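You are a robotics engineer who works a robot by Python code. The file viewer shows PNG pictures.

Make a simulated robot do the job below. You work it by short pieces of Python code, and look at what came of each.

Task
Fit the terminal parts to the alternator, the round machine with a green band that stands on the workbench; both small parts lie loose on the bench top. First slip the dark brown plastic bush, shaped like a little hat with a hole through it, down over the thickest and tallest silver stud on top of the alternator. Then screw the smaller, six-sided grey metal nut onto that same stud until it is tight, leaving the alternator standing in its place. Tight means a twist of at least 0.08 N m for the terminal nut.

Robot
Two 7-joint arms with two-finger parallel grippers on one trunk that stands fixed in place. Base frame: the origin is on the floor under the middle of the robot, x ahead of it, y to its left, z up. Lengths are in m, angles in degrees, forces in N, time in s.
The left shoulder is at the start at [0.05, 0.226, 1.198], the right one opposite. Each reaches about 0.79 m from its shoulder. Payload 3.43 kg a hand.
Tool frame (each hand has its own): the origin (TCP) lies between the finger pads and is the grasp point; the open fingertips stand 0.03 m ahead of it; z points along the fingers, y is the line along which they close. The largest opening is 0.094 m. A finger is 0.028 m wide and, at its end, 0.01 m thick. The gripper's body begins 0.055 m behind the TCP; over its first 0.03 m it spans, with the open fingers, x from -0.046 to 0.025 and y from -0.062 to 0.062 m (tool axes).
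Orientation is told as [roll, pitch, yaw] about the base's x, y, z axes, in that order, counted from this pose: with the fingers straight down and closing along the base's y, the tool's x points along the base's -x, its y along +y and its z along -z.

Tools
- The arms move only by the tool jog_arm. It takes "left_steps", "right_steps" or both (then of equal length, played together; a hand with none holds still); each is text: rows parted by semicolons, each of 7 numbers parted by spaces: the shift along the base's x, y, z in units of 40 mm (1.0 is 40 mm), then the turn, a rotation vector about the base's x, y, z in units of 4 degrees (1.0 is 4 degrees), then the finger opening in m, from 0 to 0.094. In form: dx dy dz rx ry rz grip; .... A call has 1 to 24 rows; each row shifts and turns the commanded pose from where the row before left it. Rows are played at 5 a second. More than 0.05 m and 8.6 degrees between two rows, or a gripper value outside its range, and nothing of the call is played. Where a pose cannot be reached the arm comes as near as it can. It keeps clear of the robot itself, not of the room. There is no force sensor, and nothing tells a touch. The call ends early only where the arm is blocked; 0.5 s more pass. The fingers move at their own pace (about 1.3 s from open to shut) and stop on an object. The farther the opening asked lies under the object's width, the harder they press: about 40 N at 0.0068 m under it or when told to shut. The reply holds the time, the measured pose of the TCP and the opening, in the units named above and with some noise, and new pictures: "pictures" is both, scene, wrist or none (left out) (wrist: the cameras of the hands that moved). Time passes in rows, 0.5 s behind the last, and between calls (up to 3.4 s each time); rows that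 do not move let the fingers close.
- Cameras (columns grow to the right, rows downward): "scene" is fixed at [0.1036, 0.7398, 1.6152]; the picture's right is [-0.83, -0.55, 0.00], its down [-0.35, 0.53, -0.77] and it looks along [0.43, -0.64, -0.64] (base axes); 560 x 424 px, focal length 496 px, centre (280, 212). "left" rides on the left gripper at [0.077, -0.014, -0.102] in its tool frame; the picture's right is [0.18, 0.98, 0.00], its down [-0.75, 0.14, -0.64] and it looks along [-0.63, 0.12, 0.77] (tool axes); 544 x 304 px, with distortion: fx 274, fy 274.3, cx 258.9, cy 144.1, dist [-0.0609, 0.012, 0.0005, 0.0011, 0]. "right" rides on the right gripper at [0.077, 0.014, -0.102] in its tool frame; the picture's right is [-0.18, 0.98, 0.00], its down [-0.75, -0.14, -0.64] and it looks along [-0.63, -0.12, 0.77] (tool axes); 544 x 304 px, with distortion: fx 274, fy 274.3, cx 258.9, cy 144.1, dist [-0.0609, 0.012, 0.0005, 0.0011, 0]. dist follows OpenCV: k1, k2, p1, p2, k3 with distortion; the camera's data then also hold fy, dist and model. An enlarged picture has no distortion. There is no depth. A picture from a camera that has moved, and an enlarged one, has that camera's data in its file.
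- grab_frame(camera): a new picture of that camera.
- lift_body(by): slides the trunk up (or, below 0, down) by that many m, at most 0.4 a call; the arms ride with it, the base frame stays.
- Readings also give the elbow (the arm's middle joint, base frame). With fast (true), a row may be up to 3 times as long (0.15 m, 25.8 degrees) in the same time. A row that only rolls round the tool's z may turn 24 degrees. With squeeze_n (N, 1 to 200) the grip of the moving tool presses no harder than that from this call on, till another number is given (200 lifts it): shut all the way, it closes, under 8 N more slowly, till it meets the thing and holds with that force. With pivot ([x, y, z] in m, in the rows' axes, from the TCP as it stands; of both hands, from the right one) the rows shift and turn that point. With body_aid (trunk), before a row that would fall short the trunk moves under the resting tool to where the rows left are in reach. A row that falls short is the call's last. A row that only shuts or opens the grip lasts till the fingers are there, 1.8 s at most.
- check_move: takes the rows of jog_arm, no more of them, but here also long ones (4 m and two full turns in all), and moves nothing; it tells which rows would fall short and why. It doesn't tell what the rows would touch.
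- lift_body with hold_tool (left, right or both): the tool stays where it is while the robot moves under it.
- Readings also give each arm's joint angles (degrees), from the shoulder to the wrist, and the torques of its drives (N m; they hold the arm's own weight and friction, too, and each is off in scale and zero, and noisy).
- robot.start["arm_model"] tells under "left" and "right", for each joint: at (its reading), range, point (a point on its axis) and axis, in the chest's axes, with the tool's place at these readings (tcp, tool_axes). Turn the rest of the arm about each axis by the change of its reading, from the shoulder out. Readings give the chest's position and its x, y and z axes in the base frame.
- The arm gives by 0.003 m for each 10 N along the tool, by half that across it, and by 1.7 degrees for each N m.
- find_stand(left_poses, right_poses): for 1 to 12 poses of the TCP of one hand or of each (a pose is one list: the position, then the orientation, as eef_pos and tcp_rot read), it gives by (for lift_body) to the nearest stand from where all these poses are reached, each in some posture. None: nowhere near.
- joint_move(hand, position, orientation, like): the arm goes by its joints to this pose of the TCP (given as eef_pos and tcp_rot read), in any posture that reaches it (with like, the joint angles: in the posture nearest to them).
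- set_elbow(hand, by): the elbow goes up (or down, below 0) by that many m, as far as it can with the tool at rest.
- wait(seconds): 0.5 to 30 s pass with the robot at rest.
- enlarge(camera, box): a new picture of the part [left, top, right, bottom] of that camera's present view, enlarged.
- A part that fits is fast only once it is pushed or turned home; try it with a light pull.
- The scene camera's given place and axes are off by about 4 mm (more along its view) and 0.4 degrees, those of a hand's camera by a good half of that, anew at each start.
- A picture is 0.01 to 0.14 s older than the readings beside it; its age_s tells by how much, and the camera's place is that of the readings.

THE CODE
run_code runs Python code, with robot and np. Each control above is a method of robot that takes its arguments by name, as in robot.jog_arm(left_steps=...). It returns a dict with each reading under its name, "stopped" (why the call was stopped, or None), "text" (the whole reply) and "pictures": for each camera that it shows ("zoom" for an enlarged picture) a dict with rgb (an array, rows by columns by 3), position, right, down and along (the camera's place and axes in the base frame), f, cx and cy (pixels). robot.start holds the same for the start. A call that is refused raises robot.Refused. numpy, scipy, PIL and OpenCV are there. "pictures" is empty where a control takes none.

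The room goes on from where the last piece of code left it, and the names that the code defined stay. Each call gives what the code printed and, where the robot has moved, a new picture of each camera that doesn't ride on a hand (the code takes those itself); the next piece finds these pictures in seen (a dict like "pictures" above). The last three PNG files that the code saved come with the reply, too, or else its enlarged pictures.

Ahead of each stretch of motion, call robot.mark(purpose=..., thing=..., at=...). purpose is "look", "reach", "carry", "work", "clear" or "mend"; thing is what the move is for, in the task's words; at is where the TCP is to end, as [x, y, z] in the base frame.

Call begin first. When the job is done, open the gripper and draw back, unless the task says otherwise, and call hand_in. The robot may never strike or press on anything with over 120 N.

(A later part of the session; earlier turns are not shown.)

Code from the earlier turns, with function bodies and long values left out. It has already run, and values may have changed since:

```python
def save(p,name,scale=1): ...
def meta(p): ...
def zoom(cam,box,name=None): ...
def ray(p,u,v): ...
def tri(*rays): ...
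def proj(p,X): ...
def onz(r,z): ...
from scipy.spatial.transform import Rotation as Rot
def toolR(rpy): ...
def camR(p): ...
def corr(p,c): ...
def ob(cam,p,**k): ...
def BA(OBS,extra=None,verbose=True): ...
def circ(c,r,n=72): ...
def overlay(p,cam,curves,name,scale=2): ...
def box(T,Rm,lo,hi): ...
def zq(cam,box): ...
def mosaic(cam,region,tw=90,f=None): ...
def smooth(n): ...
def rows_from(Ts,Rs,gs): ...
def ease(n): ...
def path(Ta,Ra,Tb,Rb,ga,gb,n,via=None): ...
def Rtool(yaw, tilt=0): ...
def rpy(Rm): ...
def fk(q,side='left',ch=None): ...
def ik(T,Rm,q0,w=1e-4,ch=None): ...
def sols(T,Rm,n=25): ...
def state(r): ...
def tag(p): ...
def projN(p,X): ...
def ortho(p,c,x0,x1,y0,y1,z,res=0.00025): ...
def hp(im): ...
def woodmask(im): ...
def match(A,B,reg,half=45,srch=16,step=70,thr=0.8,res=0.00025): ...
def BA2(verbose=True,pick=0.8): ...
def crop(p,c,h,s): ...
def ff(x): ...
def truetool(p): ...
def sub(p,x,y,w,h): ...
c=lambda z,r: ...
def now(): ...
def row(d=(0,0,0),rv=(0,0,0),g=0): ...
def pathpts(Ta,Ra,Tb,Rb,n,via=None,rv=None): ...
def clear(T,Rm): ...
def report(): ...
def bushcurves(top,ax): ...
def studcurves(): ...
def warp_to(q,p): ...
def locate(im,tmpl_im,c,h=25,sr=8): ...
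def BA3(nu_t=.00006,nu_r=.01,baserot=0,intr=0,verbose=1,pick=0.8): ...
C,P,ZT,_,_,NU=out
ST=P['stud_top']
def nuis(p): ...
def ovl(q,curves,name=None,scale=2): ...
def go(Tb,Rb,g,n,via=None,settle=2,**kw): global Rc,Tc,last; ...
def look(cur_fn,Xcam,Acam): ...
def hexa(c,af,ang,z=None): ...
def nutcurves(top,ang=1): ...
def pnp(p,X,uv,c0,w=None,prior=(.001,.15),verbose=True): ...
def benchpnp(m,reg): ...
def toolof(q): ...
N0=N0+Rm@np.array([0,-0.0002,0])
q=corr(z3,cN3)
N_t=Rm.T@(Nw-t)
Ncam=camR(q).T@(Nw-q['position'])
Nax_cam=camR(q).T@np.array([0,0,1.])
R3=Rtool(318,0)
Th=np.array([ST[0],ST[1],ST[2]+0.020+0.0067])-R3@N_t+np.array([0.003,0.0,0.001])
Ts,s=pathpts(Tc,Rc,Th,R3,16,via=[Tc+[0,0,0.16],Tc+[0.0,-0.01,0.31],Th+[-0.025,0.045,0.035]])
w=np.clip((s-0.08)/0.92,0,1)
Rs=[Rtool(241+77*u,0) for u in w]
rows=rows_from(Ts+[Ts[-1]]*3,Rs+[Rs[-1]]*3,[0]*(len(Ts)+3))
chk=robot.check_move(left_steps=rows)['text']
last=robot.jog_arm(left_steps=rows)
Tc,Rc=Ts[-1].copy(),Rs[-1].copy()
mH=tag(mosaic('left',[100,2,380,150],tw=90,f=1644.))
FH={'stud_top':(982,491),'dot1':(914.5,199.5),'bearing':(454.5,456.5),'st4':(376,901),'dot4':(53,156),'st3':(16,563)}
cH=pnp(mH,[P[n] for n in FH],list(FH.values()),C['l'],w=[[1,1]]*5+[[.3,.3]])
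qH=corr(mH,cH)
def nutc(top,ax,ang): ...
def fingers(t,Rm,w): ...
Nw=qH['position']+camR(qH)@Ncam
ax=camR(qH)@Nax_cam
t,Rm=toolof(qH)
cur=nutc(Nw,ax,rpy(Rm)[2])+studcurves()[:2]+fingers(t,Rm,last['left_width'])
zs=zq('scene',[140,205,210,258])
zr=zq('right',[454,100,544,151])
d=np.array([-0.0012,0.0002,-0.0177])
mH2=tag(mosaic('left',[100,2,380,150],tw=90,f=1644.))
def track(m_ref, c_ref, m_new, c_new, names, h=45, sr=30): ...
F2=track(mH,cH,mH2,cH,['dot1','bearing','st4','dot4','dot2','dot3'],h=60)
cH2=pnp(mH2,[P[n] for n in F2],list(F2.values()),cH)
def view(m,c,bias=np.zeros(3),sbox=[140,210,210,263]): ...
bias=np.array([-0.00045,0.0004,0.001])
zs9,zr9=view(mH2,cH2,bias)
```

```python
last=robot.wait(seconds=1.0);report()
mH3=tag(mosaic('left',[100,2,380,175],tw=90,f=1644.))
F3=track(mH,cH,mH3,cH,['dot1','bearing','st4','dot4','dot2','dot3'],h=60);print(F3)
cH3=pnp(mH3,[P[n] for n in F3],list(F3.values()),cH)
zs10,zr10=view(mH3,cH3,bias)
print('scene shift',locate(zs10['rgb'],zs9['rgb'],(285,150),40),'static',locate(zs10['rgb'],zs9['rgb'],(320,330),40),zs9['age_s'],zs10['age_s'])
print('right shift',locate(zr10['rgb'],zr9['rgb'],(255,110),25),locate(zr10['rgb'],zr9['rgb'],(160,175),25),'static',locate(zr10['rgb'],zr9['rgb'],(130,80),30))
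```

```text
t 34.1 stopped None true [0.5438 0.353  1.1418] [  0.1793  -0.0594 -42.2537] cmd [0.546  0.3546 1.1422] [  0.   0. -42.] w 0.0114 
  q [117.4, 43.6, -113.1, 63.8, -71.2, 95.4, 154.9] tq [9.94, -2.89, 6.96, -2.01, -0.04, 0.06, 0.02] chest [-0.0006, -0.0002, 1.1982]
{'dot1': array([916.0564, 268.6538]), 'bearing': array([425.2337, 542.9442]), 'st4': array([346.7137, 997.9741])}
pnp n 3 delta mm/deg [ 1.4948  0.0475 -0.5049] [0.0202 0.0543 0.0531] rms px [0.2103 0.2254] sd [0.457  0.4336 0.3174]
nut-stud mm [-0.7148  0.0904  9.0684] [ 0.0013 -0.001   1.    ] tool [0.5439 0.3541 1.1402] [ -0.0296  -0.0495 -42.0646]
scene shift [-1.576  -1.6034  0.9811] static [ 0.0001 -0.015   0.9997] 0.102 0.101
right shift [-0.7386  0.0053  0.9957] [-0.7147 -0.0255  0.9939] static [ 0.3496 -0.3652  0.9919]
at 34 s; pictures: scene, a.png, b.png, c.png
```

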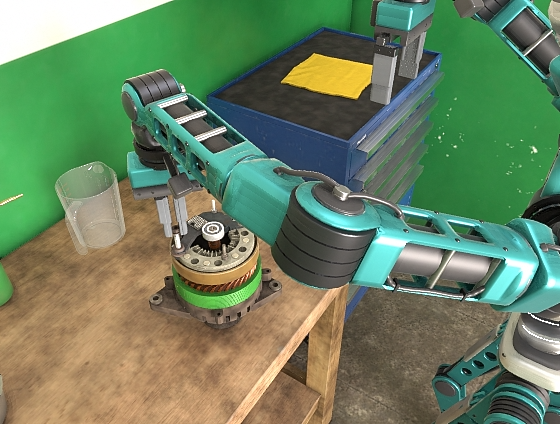

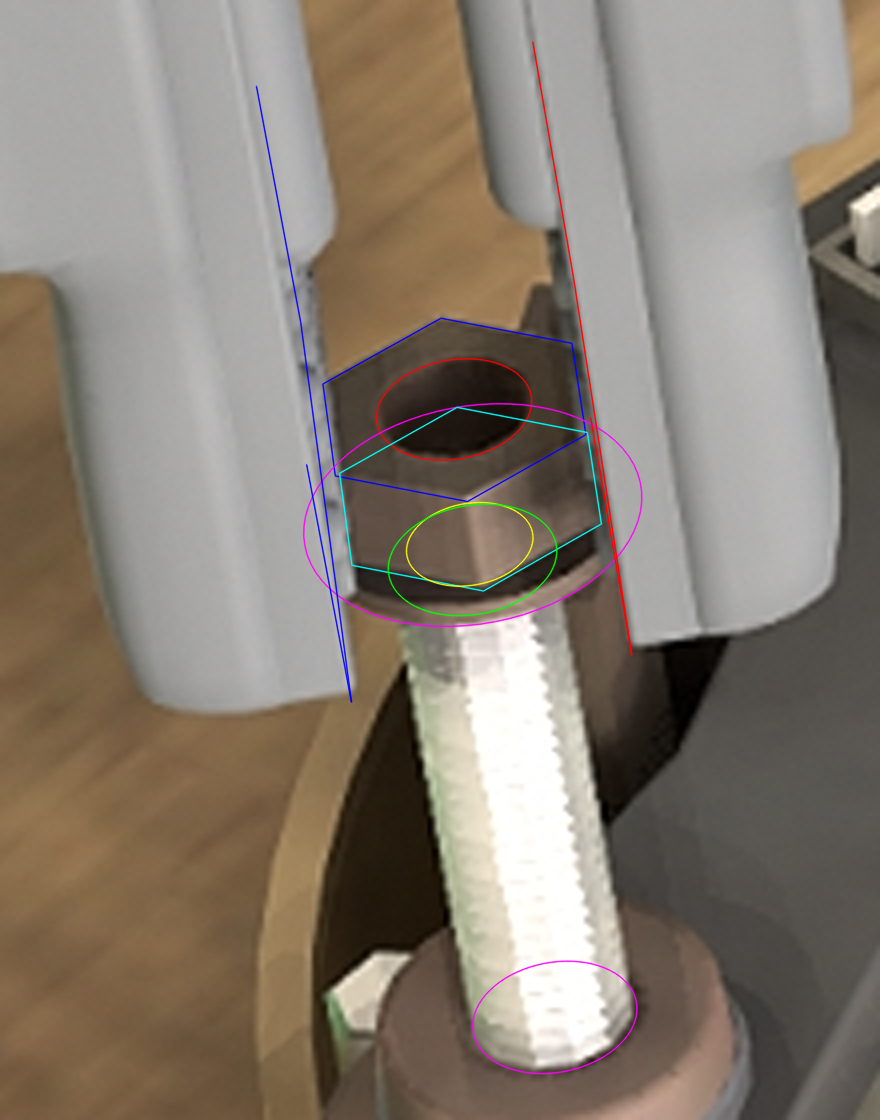

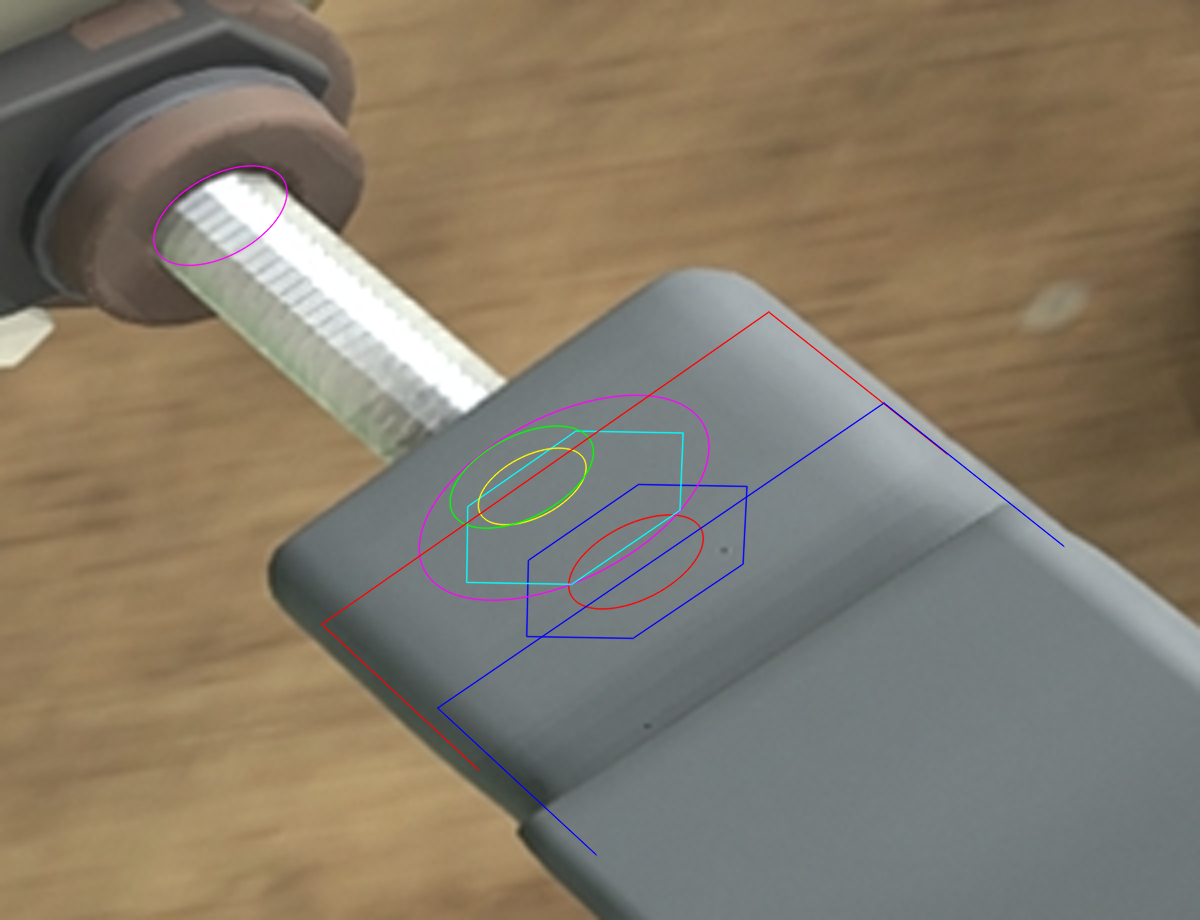

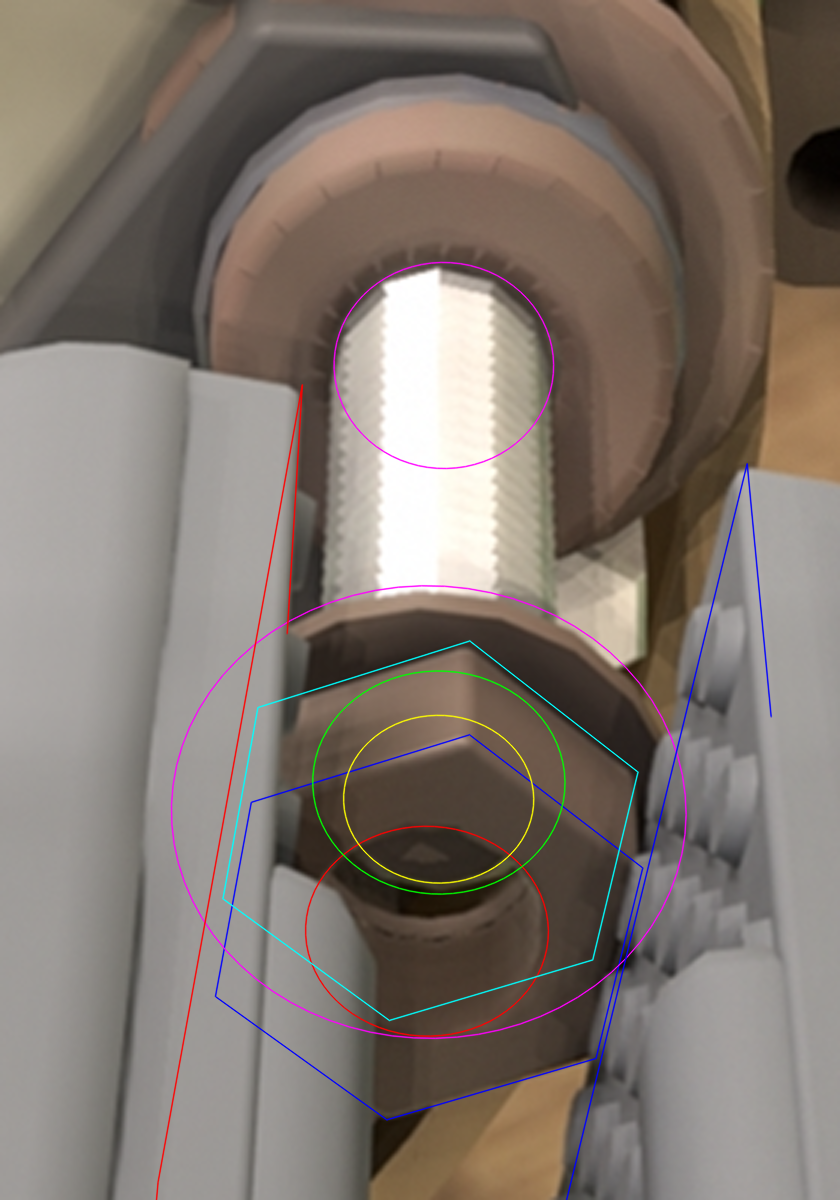

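```python
d=np.array([0.0006,-0.0001,-0.004])
go(Tc+d,Rc,0,3,via=[Tc+[d[0],d[1],-0.0005]],settle=3)
def measure(c0=None,ref=None):
    m=tag(mosaic('left',[100,2,380,175],tw=90,f=1644.))
    F=track(mH,cH,m,cH,['dot1','bearing','st4','dot4','dot2','dot3'],h=60);print(list(F))
    return m,pnp(m,[P[n] for n in F],list(F.values()),cH)
mH4,cH4=measure();zs11,zr11=view(mH4,cH4,bias)
print('scene shift',locate(zs11['rgb'],zs10['rgb'],(285,150),40,25))
```

```text
t 35.3 stopped None true [0.5448 0.3547 1.137 ] [  0.2135   0.0259 -42.1245] cmd [0.5466 0.3545 1.1382] [  0.   0. -42.] w 0.0114 
  q [116.9, 43.7, -113.2, 63.9, -71.3, 95.0, 154.8] tq [10.0, -3.08, 6.95, -2.06, -0.03, 0.1, 0.0] chest [-0.0006, -0.0002, 1.1982]
['dot1', 'bearing', 'st4']
pnp n 3 delta mm/deg [ 0.4038  0.7946 -0.9107] [-0.0507 -0.0452  0.0971] rms px [0.3244 0.1386] sd [0.4249 0.4456 0.3146]
nut-stud mm [-0.0111  0.4484  5.1488] [ 0.0013 -0.0011  1.    ] tool [0.5446 0.3545 1.1363] [ -0.0294  -0.0429 -42.0328]
scene shift [-1.3028 15.1958  0.9553]
at 35 s; pictures: scene, a.png, b.png, c.png
```

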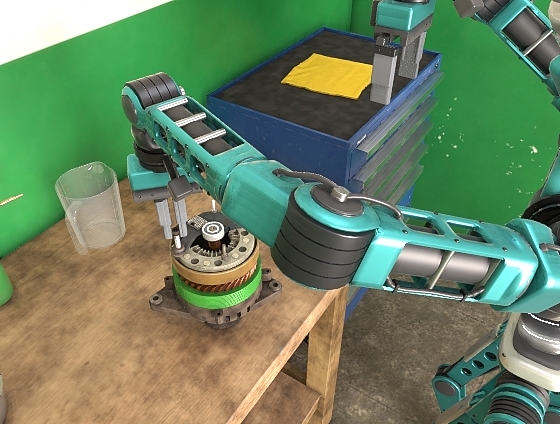

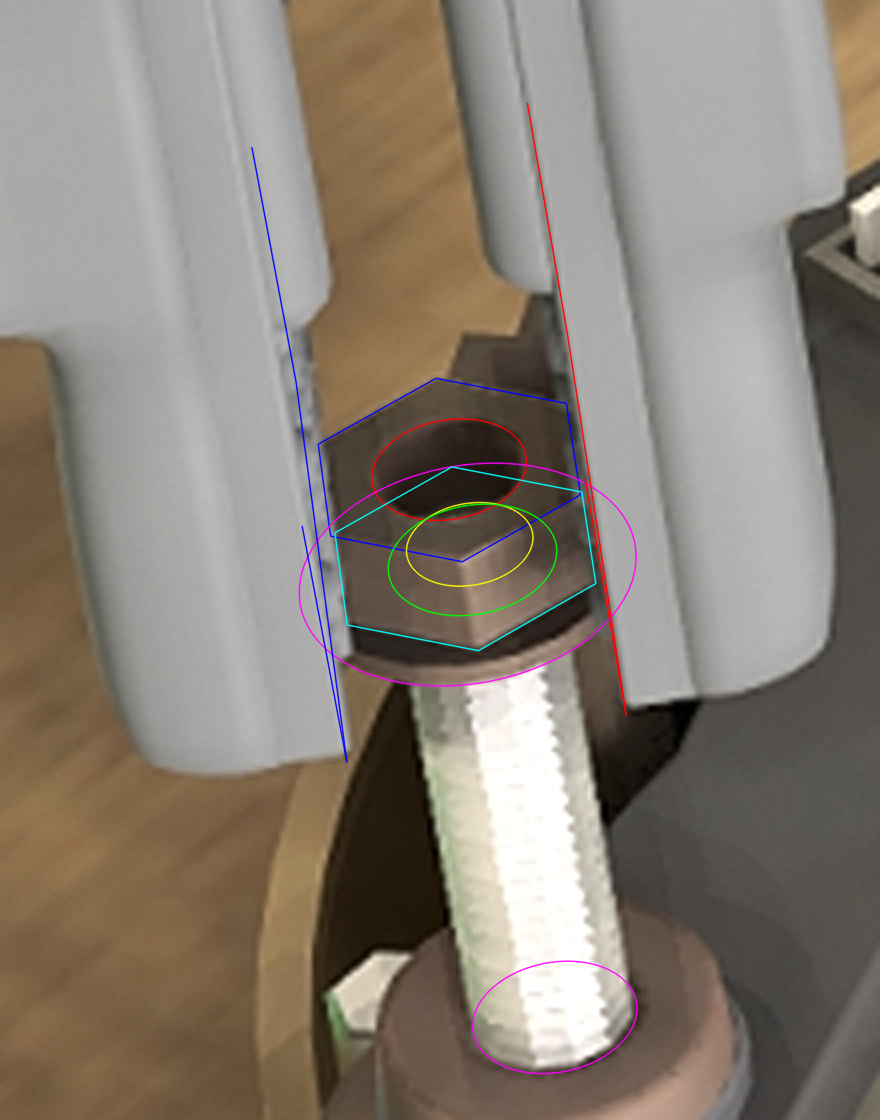

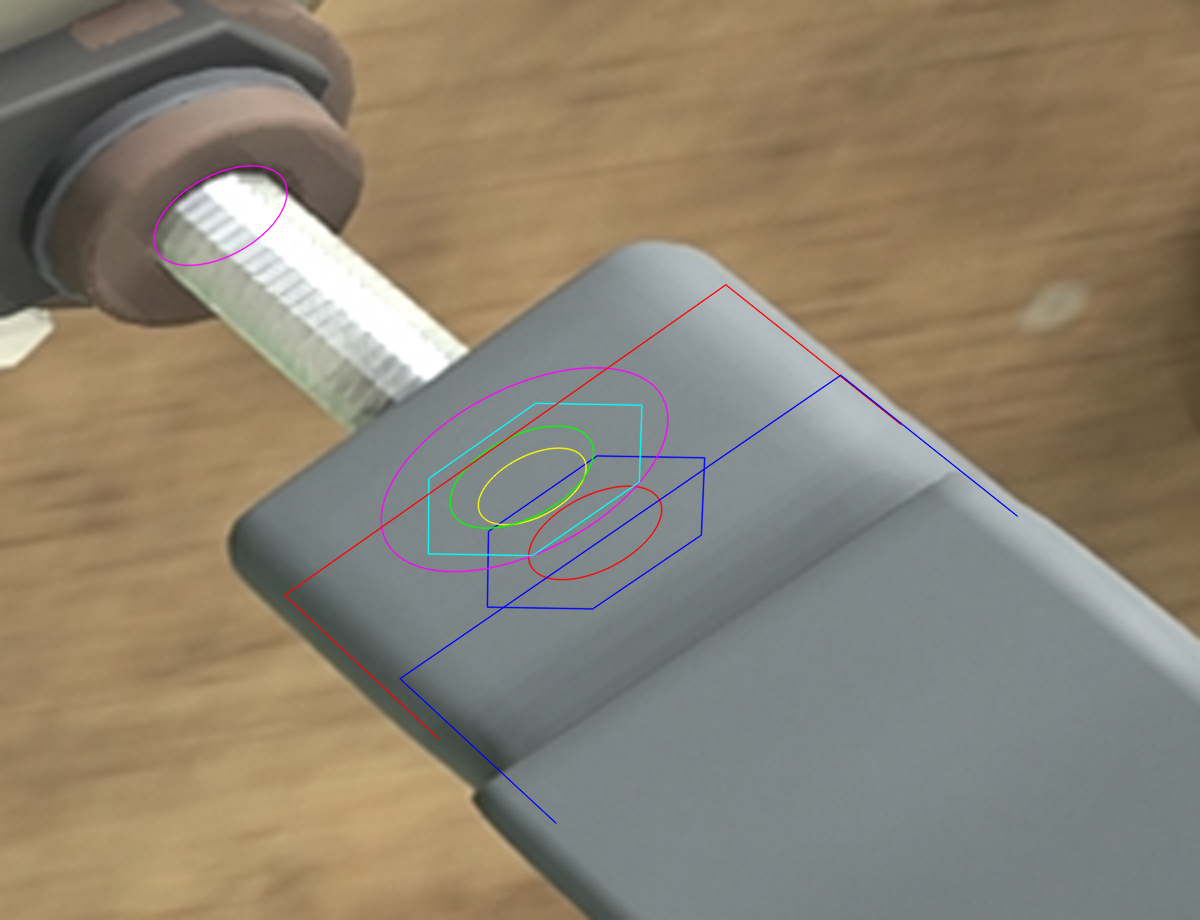

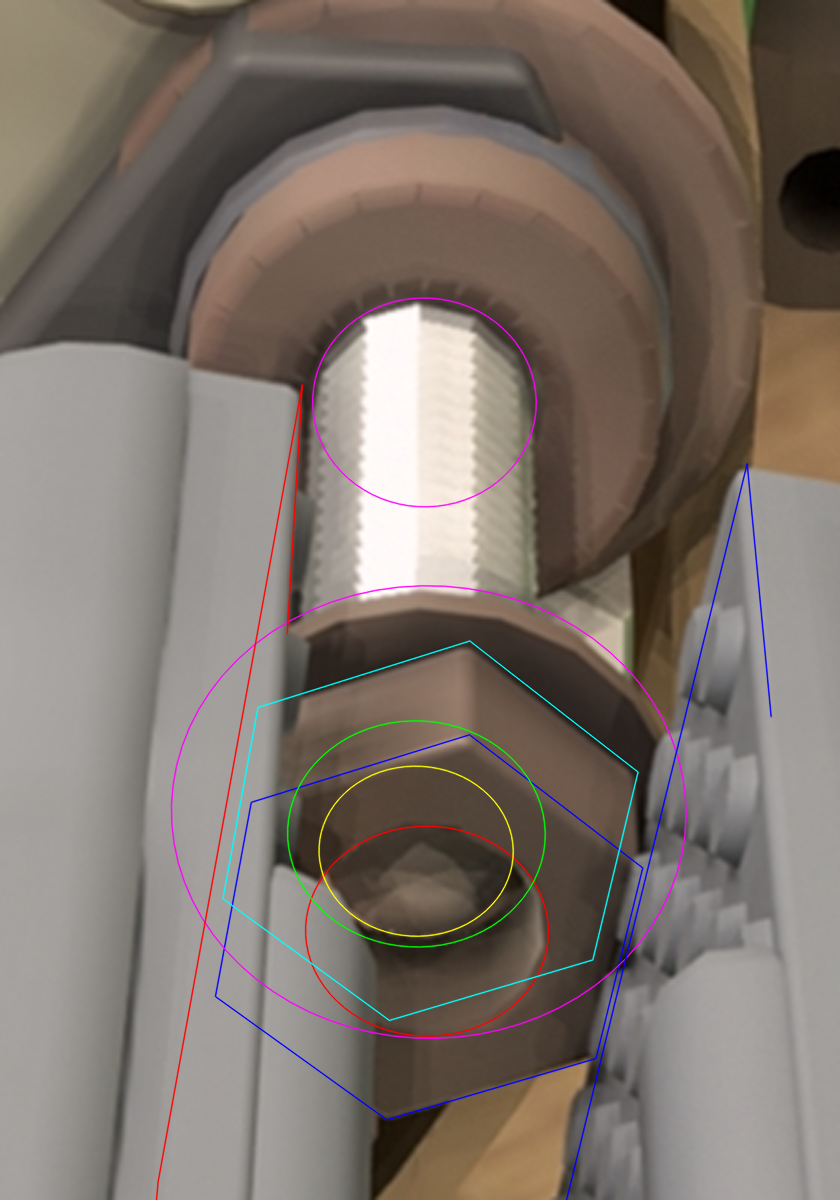

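```python
robot.mark(purpose='work',thing='six-sided grey metal nut',at=[float(v) for v in Tc-[0,0,0.002]])
d=np.array([0.0,-0.0003,-0.002])
go(Tc+d,Rc,0,2,settle=2)
mH5,cH5=measure();zs12,zr12=view(mH5,cH5,bias)
print('scene shift',locate(zs12['rgb'],zs11['rgb'],(285,165),40,25))
```

```text
t 36.2 stopped None true [0.5452 0.3543 1.1352] [  0.2873   0.0646 -42.1984] cmd [0.5466 0.3542 1.1362] [  0.   0. -42.] w 0.0114 
  q [116.8, 43.8, -113.2, 64.1, -71.4, 94.8, 155.0] tq [9.83, -2.35, 6.86, -2.16, -0.02, 0.08, -0.01] chest [-0.0006, -0.0002, 1.1982]
['dot1', 'bearing', 'st4']
pnp n 3 delta mm/deg [ 0.6162  0.009  -1.9815] [-0.266  -0.0984 -0.0419] rms px [1.1579 1.2832] sd [0.4765 0.6342 0.425 ]
nut-stud mm [-0.292   0.5807  3.9296] [-0.001   0.0014  1.    ] tool [0.5443 0.3547 1.1351] [ -0.0438  -0.2399 -42.0342]
scene shift [2.2599 7.2046 0.9565]
at 36 s; pictures: scene, a.png, b.png, c.png
```

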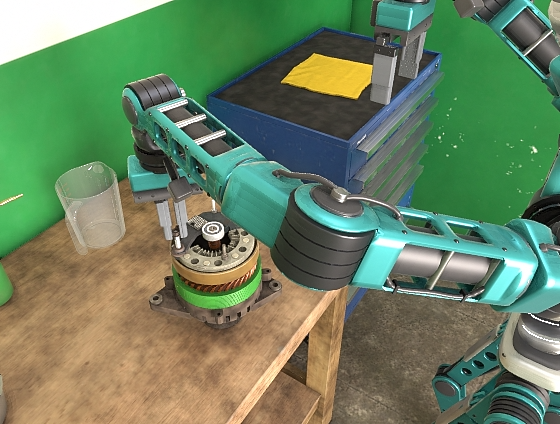

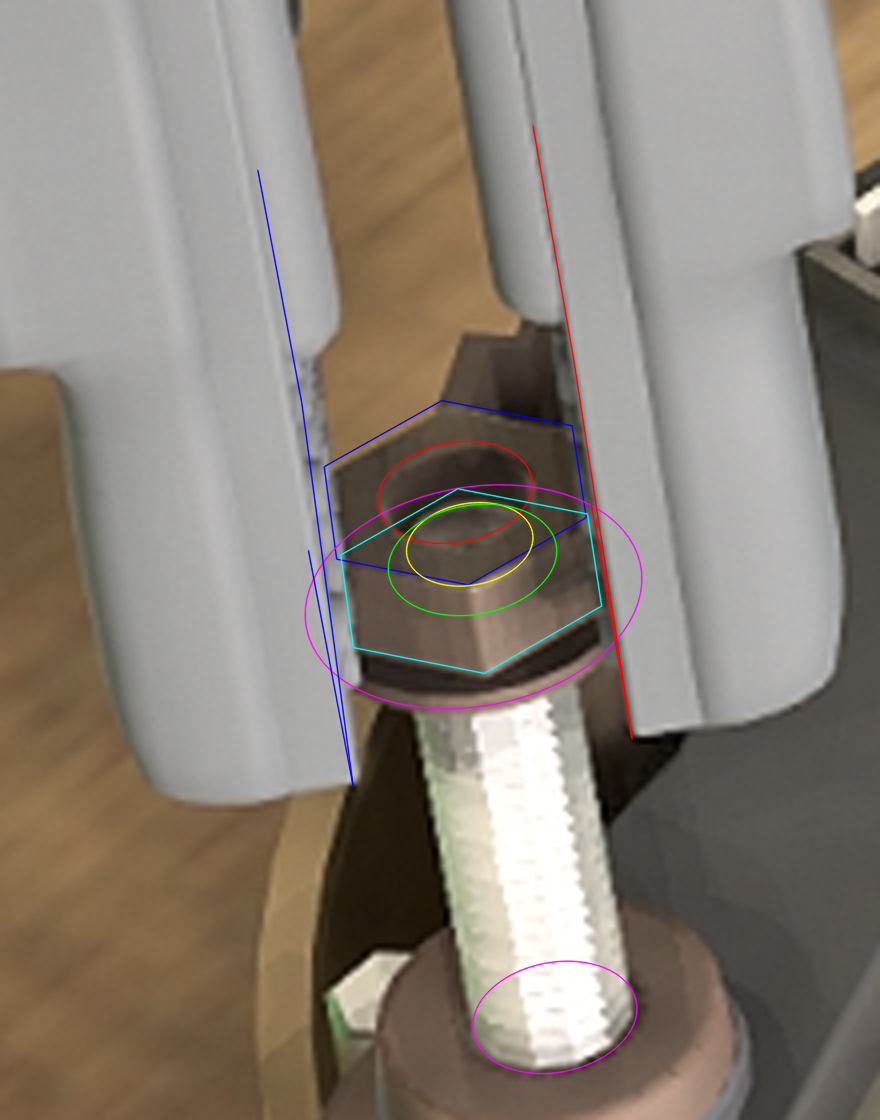

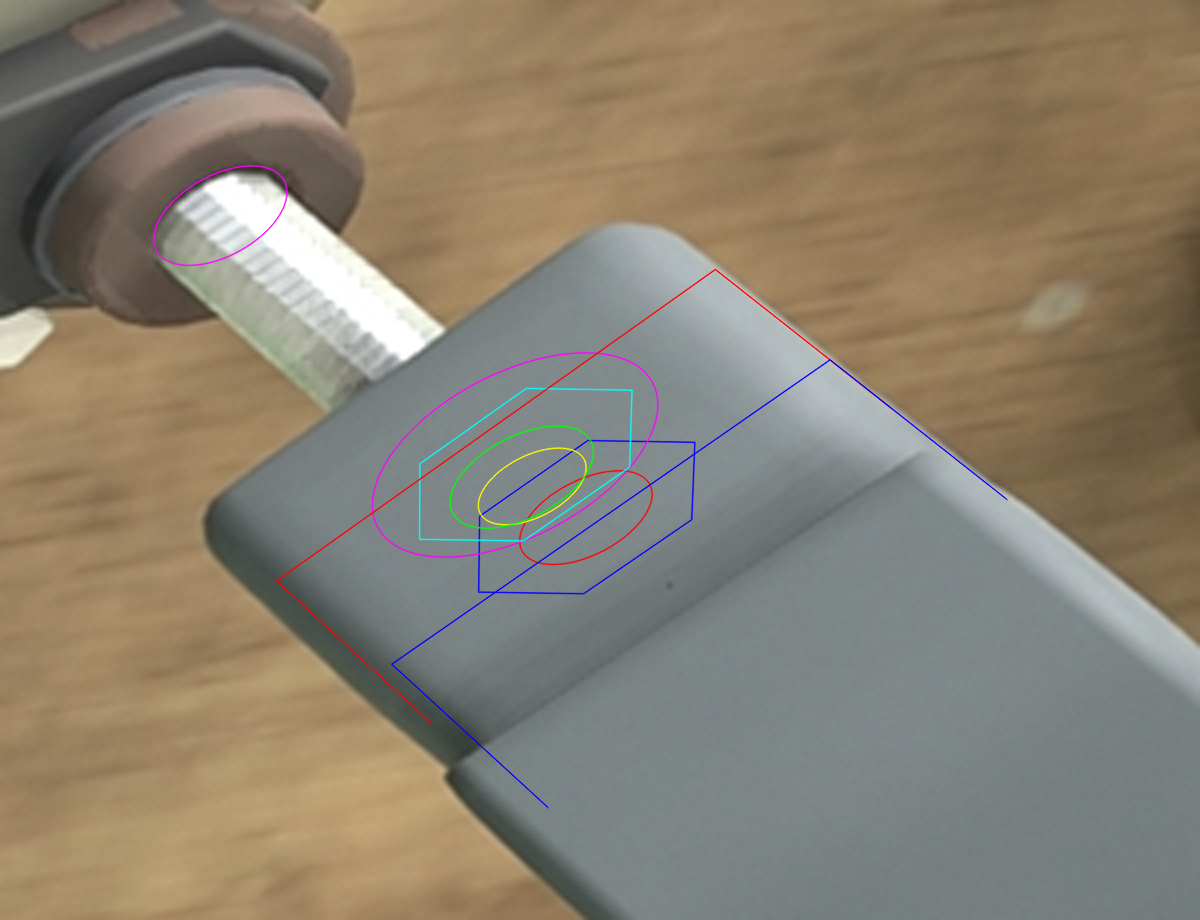

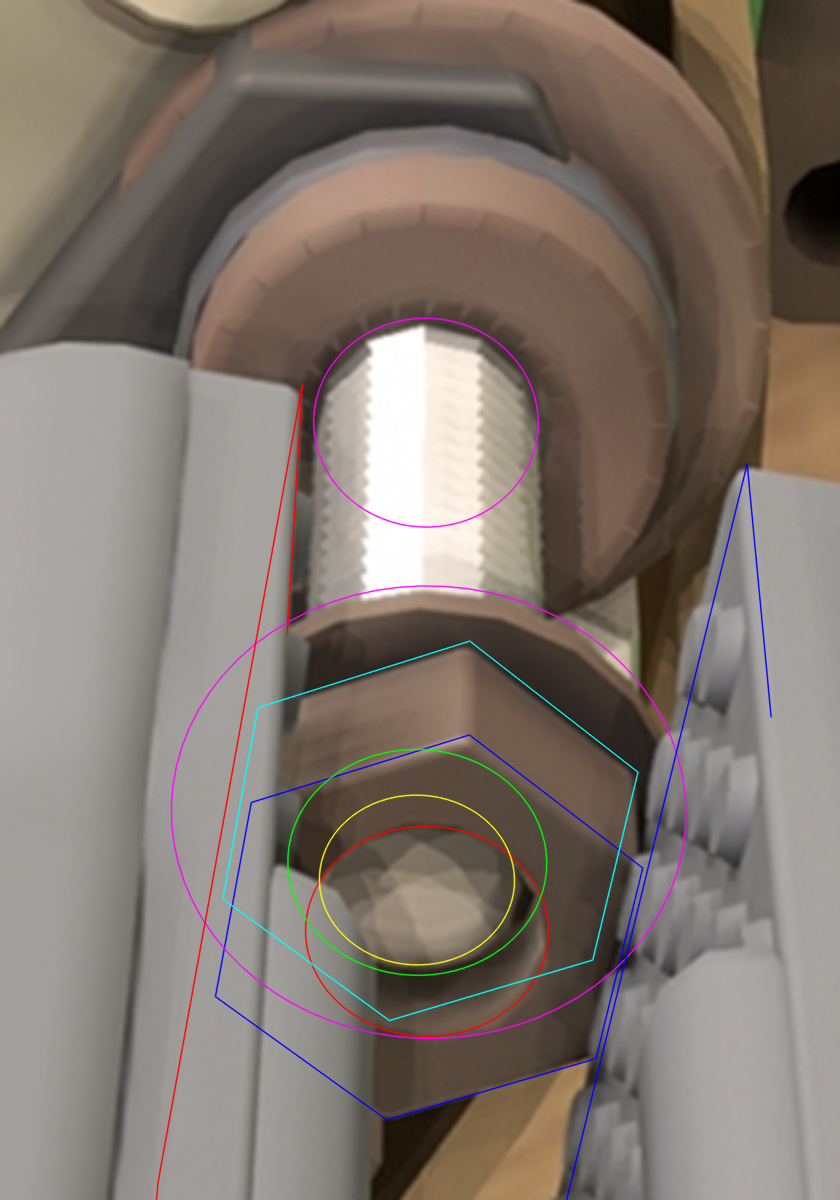

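```python
SB=[140,210,210,263]
def feed(dz,n=3):
    global zs_prev,zs_y
    go(Tc+[0,0,-dz],Rc,0,n,settle=0)
    zs=zq('scene',SB);e=np.array([0.55,3.87])*dz*1000
    x,y=zs_xy;ex,ey=int(round(e[0])),int(round(e[1]))
    sh=np.roll(np.roll(zs['rgb'],-ex,1),-ey,0)
    l=locate(sh,zs_prev['rgb'],(int(x),int(y)),30,22);mv=l[:2]+[ex,ey]
    print('moved px',mv,'cc',l[2],'=> mm',mv[1]/3.87,'of',dz*1000)
    zs_xy[:]=zs_xy+mv;zs_prev=zs;return zs
zs_prev=zs12;zs_xy=np.array([285.,185.])
robot.mark(purpose='work',thing='six-sided grey metal nut',at=[float(v) for v in Tc-[0,0,0.005]])
zs=feed(0.005);save(sub(zs,170,60,220,300),'a.png',3)
```

```text
t 37.0 stopped None true [0.5454 0.3544 1.1306] [  0.2696   0.163  -42.1452] cmd [0.5466 0.3542 1.1312] [  0.   0. -42.] w 0.0115 
  q [116.3, 43.9, -113.3, 64.4, -71.6, 94.2, 155.2] tq [9.19, -3.04, 7.44, -1.46, 0.16, -0.42, 0.02] chest [-0.0006, -0.0, 1.1982]
moved px [ 2.4187 40.4384] cc 0.4048077166080475 => mm 10.449204734437533 of 5.0
at 37 s; pictures: scene, a.png
```

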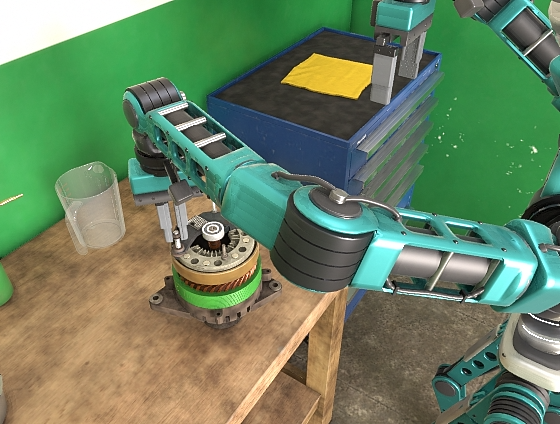

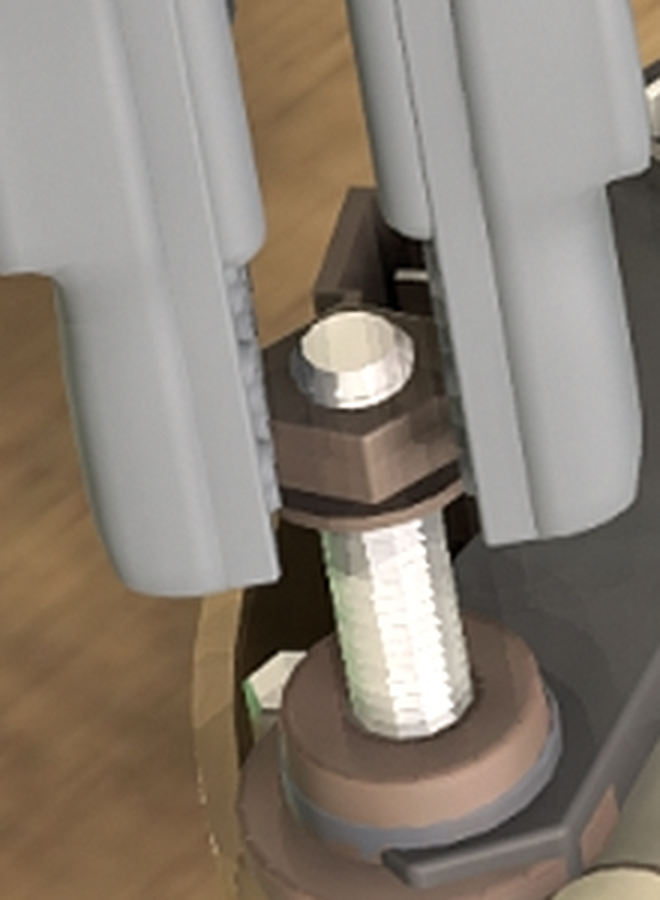

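```python
def trackf(zs,ref,xy,dz):
    e=np.array([0.55,3.87])*dz*1000;ex,ey=int(round(e[0])),int(round(e[1]))
    sh=np.roll(np.roll(zs['rgb'],-ex,1),-ey,0)
    l=locate(sh,ref['rgb'],xy,24,22);return l[:2]+[ex,ey],l[2]
FXY=(205,130)  # shoulder of the left finger in zs12
print(trackf(zs,zs12,FXY,0.005),trackf(zs,zs12,(222,228),0.005))
v=projN(corr(zs12,C['s']),[ST+[0,0,0],ST+[0,0,-.01]]);print((v[1]-v[0])/10)
zl=zq('left',[215,75,305,126]);ovl(corr(zl,cH),[c for c in nutc(corr(zl,cH)['position']+camR(corr(zl,cH))@Ncam,[0,0,1],-42)],'a.png',3)
T12=Tc+[0,0,0.005]
```

```text
(array([ 3.679 , 19.1558]), np.float64(0.9942729473114014)) (array([ 3.2516, 17.9578]), np.float64(0.9808218479156494))
[0.6907 3.8386]
at 37 s; pictures: a.png
```

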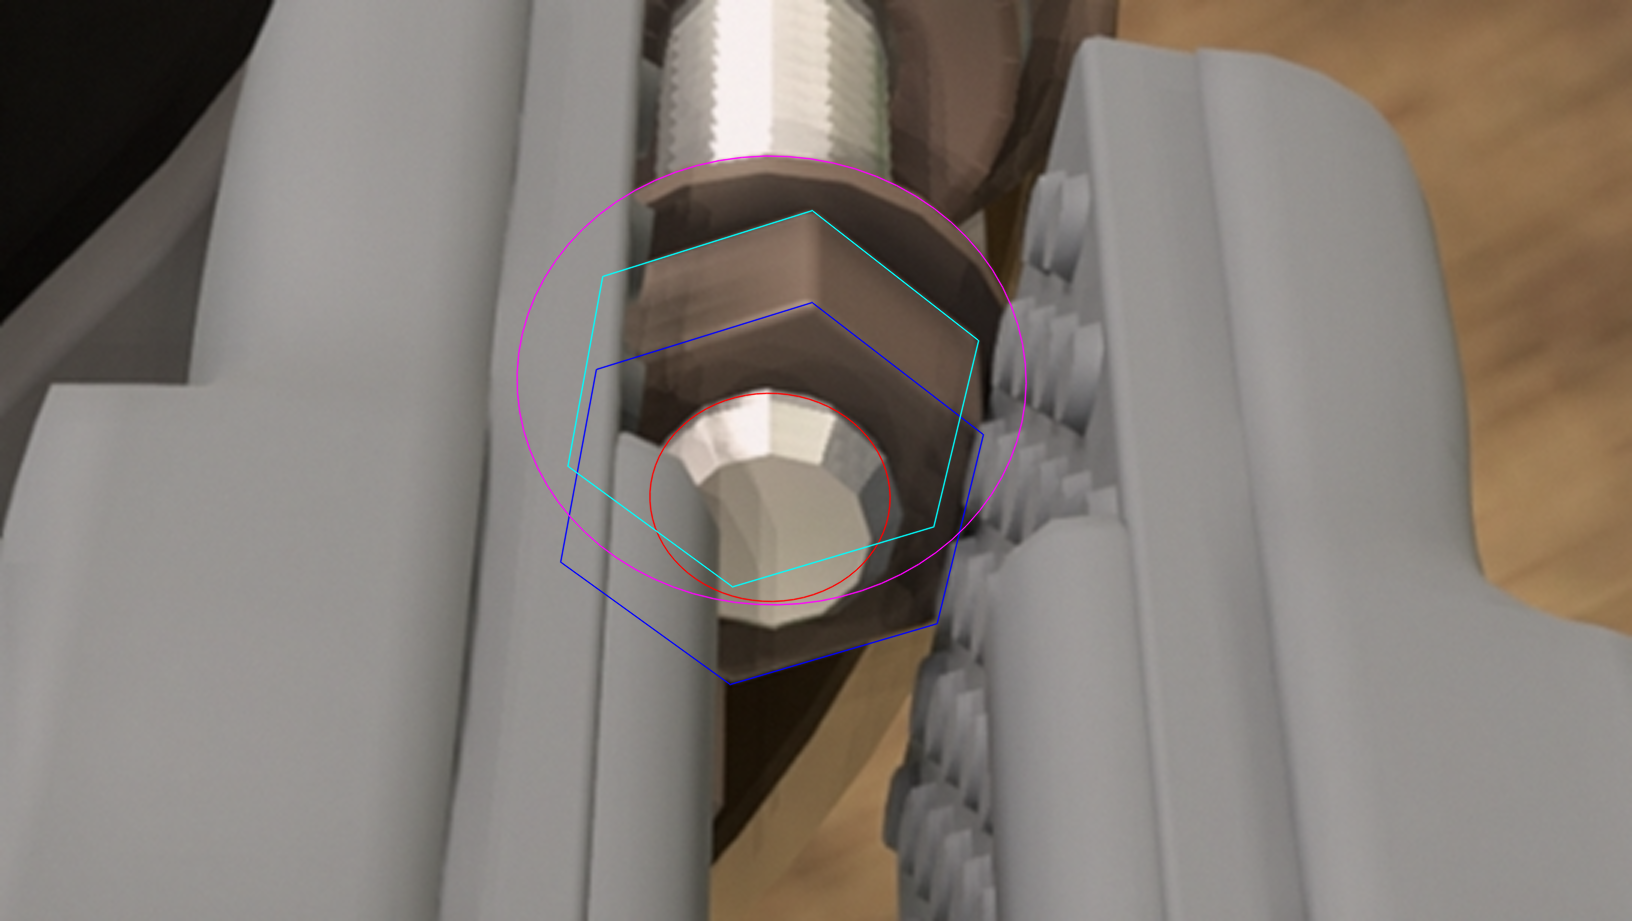

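```python
TQ0=np.array([9.9,-2.8,6.92,-2.08,-0.03,0.08,0.0])
def force(tq=None):
    tq=np.array(last['left_joint torques'] if tq is None else tq)
    t,Rm,pts,axs=fk(last['left_joint angles'],ch=last['chest position']);x=t+0.028*Rm[:,2]
    J=np.array([np.cross(a,x-p) for a,p in zip(axs,pts)]);w=1/np.array([.4,.4,.25,.2,.08,.08,.05])
    return np.linalg.lstsq(-J*w[:,None],(tq-TQ0)*w,rcond=None)[0]
print('force before',force())
def feed(dz,dxy=(0,0),n=3):
    go(Tc+[dxy[0],dxy[1],-dz],Rc,0,n,settle=0)
    zs=zq('scene',SB);D=T12[2]-Tc[2];e=np.array([0.69,3.84])*D*1000
    out=[]
    for xy in (FXY,):
        ex,ey=int(round(e[0])),int(round(e[1]))-12
        l=locate(np.roll(np.roll(zs['rgb'],-ex,1),-ey,0),zs12['rgb'],xy,24,24);mv=l[:2]+[ex,ey];print('travel mm',mv[1]/3.84,'of',D*1000,'side px',mv[0]-mv[1]*0.18,'cc',l[2])
    print('force',force());save(sub(zs,170,90,220,300),'a.png',3);return zs
robot.mark(purpose='work',thing='six-sided grey metal nut',at=[float(v) for v in Tc-[0,0,0.006]])
zs=feed(0.006,(0.0002,0))
```

```text
force before [-1.8203  1.7077  1.4538]
t 37.8 stopped None true [0.5456 0.3536 1.1305] [  0.4981  -0.2107 -42.3297] cmd [0.5468 0.3542 1.1252] [  0.   0. -42.] w 0.0114 
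  q [116.2, 44.0, -113.2, 64.5, -71.7, 93.9, 155.0] tq [5.23, -2.44, 4.21, -0.36, 0.51, 0.08, 0.03] chest [-0.0007, 0.0007, 1.198]
travel mm 4.74331418517977 of 10.999999999999899 side px 0.3263458245992661 cc 0.9938890337944031
force [ 0.8206  2.119  10.4883]
at 38 s; pictures: scene, a.png
```

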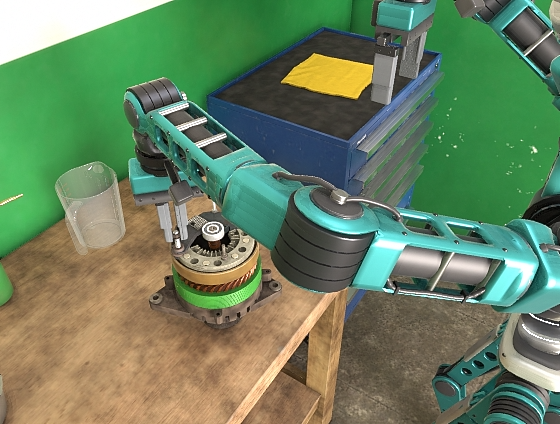

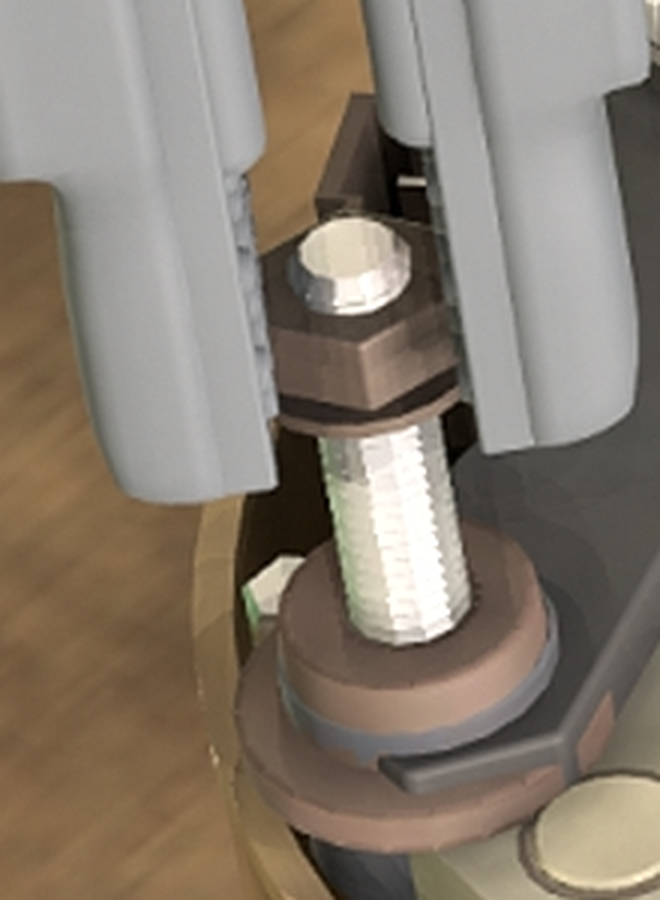

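```python
YAW=318.0
def turn_rows(deg,n,dz,ecc=np.zeros(3),g=0.0,dz_first=0,prof=None):
    Ts=[Tc.copy()];Rs=[Rc.copy()];c=Tc+Rc@ecc;s=np.linspace(0,1,n+1) if prof is None else prof
    for i in range(1,n+1):
        R_=Rot.from_euler('z',deg*s[i],degrees=True).as_matrix()@Rc
        Ts.append(c-R_@ecc+[0,0,dz*s[i]+dz_first*min(1,i/3)]);Rs.append(R_)
    return rows_from(Ts,Rs,[g]*(n+1)),Ts[-1],Rs[-1]
ECC=np.array([-0.0006,0,0])
rows,Te,Re=turn_rows(-180,22,-0.0006,ECC,dz_first=0.004)
print(robot.check_move(left_steps=rows)['text'])
robot.mark(purpose='work',thing='six-sided grey metal nut',at=[float(v) for v in Te])
last=robot.jog_arm(left_steps=rows);Tc,Rc=Te,Re;YAW-=180;report();print('force',force())
zs=zq('scene',SB);ovl(sub(corr(zs,C['s']),170,90,220,300),nutcurves(ST-[0,0,.0013],YAW)+studcurves()[:2],'a.png',4)
zl=zq('left',[215,75,305,126]);ovl(corr(zl,cH),nutc(corr(zl,cH)['position']+camR(corr(zl,cH))@Ncam,[0,0,1],YAW),'b.png',3);
```

```text
every row is in reach
t 42.6 stopped None true [0.5457 0.3529 1.1287] [  0.0355   0.4467 138.3851] cmd [0.5477 0.3534 1.1286] [  0.   0. 138.] w 0.0116 
  q [110.7, 45.0, -102.7, 63.9, -77.7, 97.9, -23.4] tq [8.36, -1.02, 5.7, -0.73, -0.16, 0.74, -0.11] chest [-0.0004, -0.0, 1.1962]
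force [ 3.0543 -0.8876  3.3112]
at 43 s; pictures: scene, a.png, b.png
```

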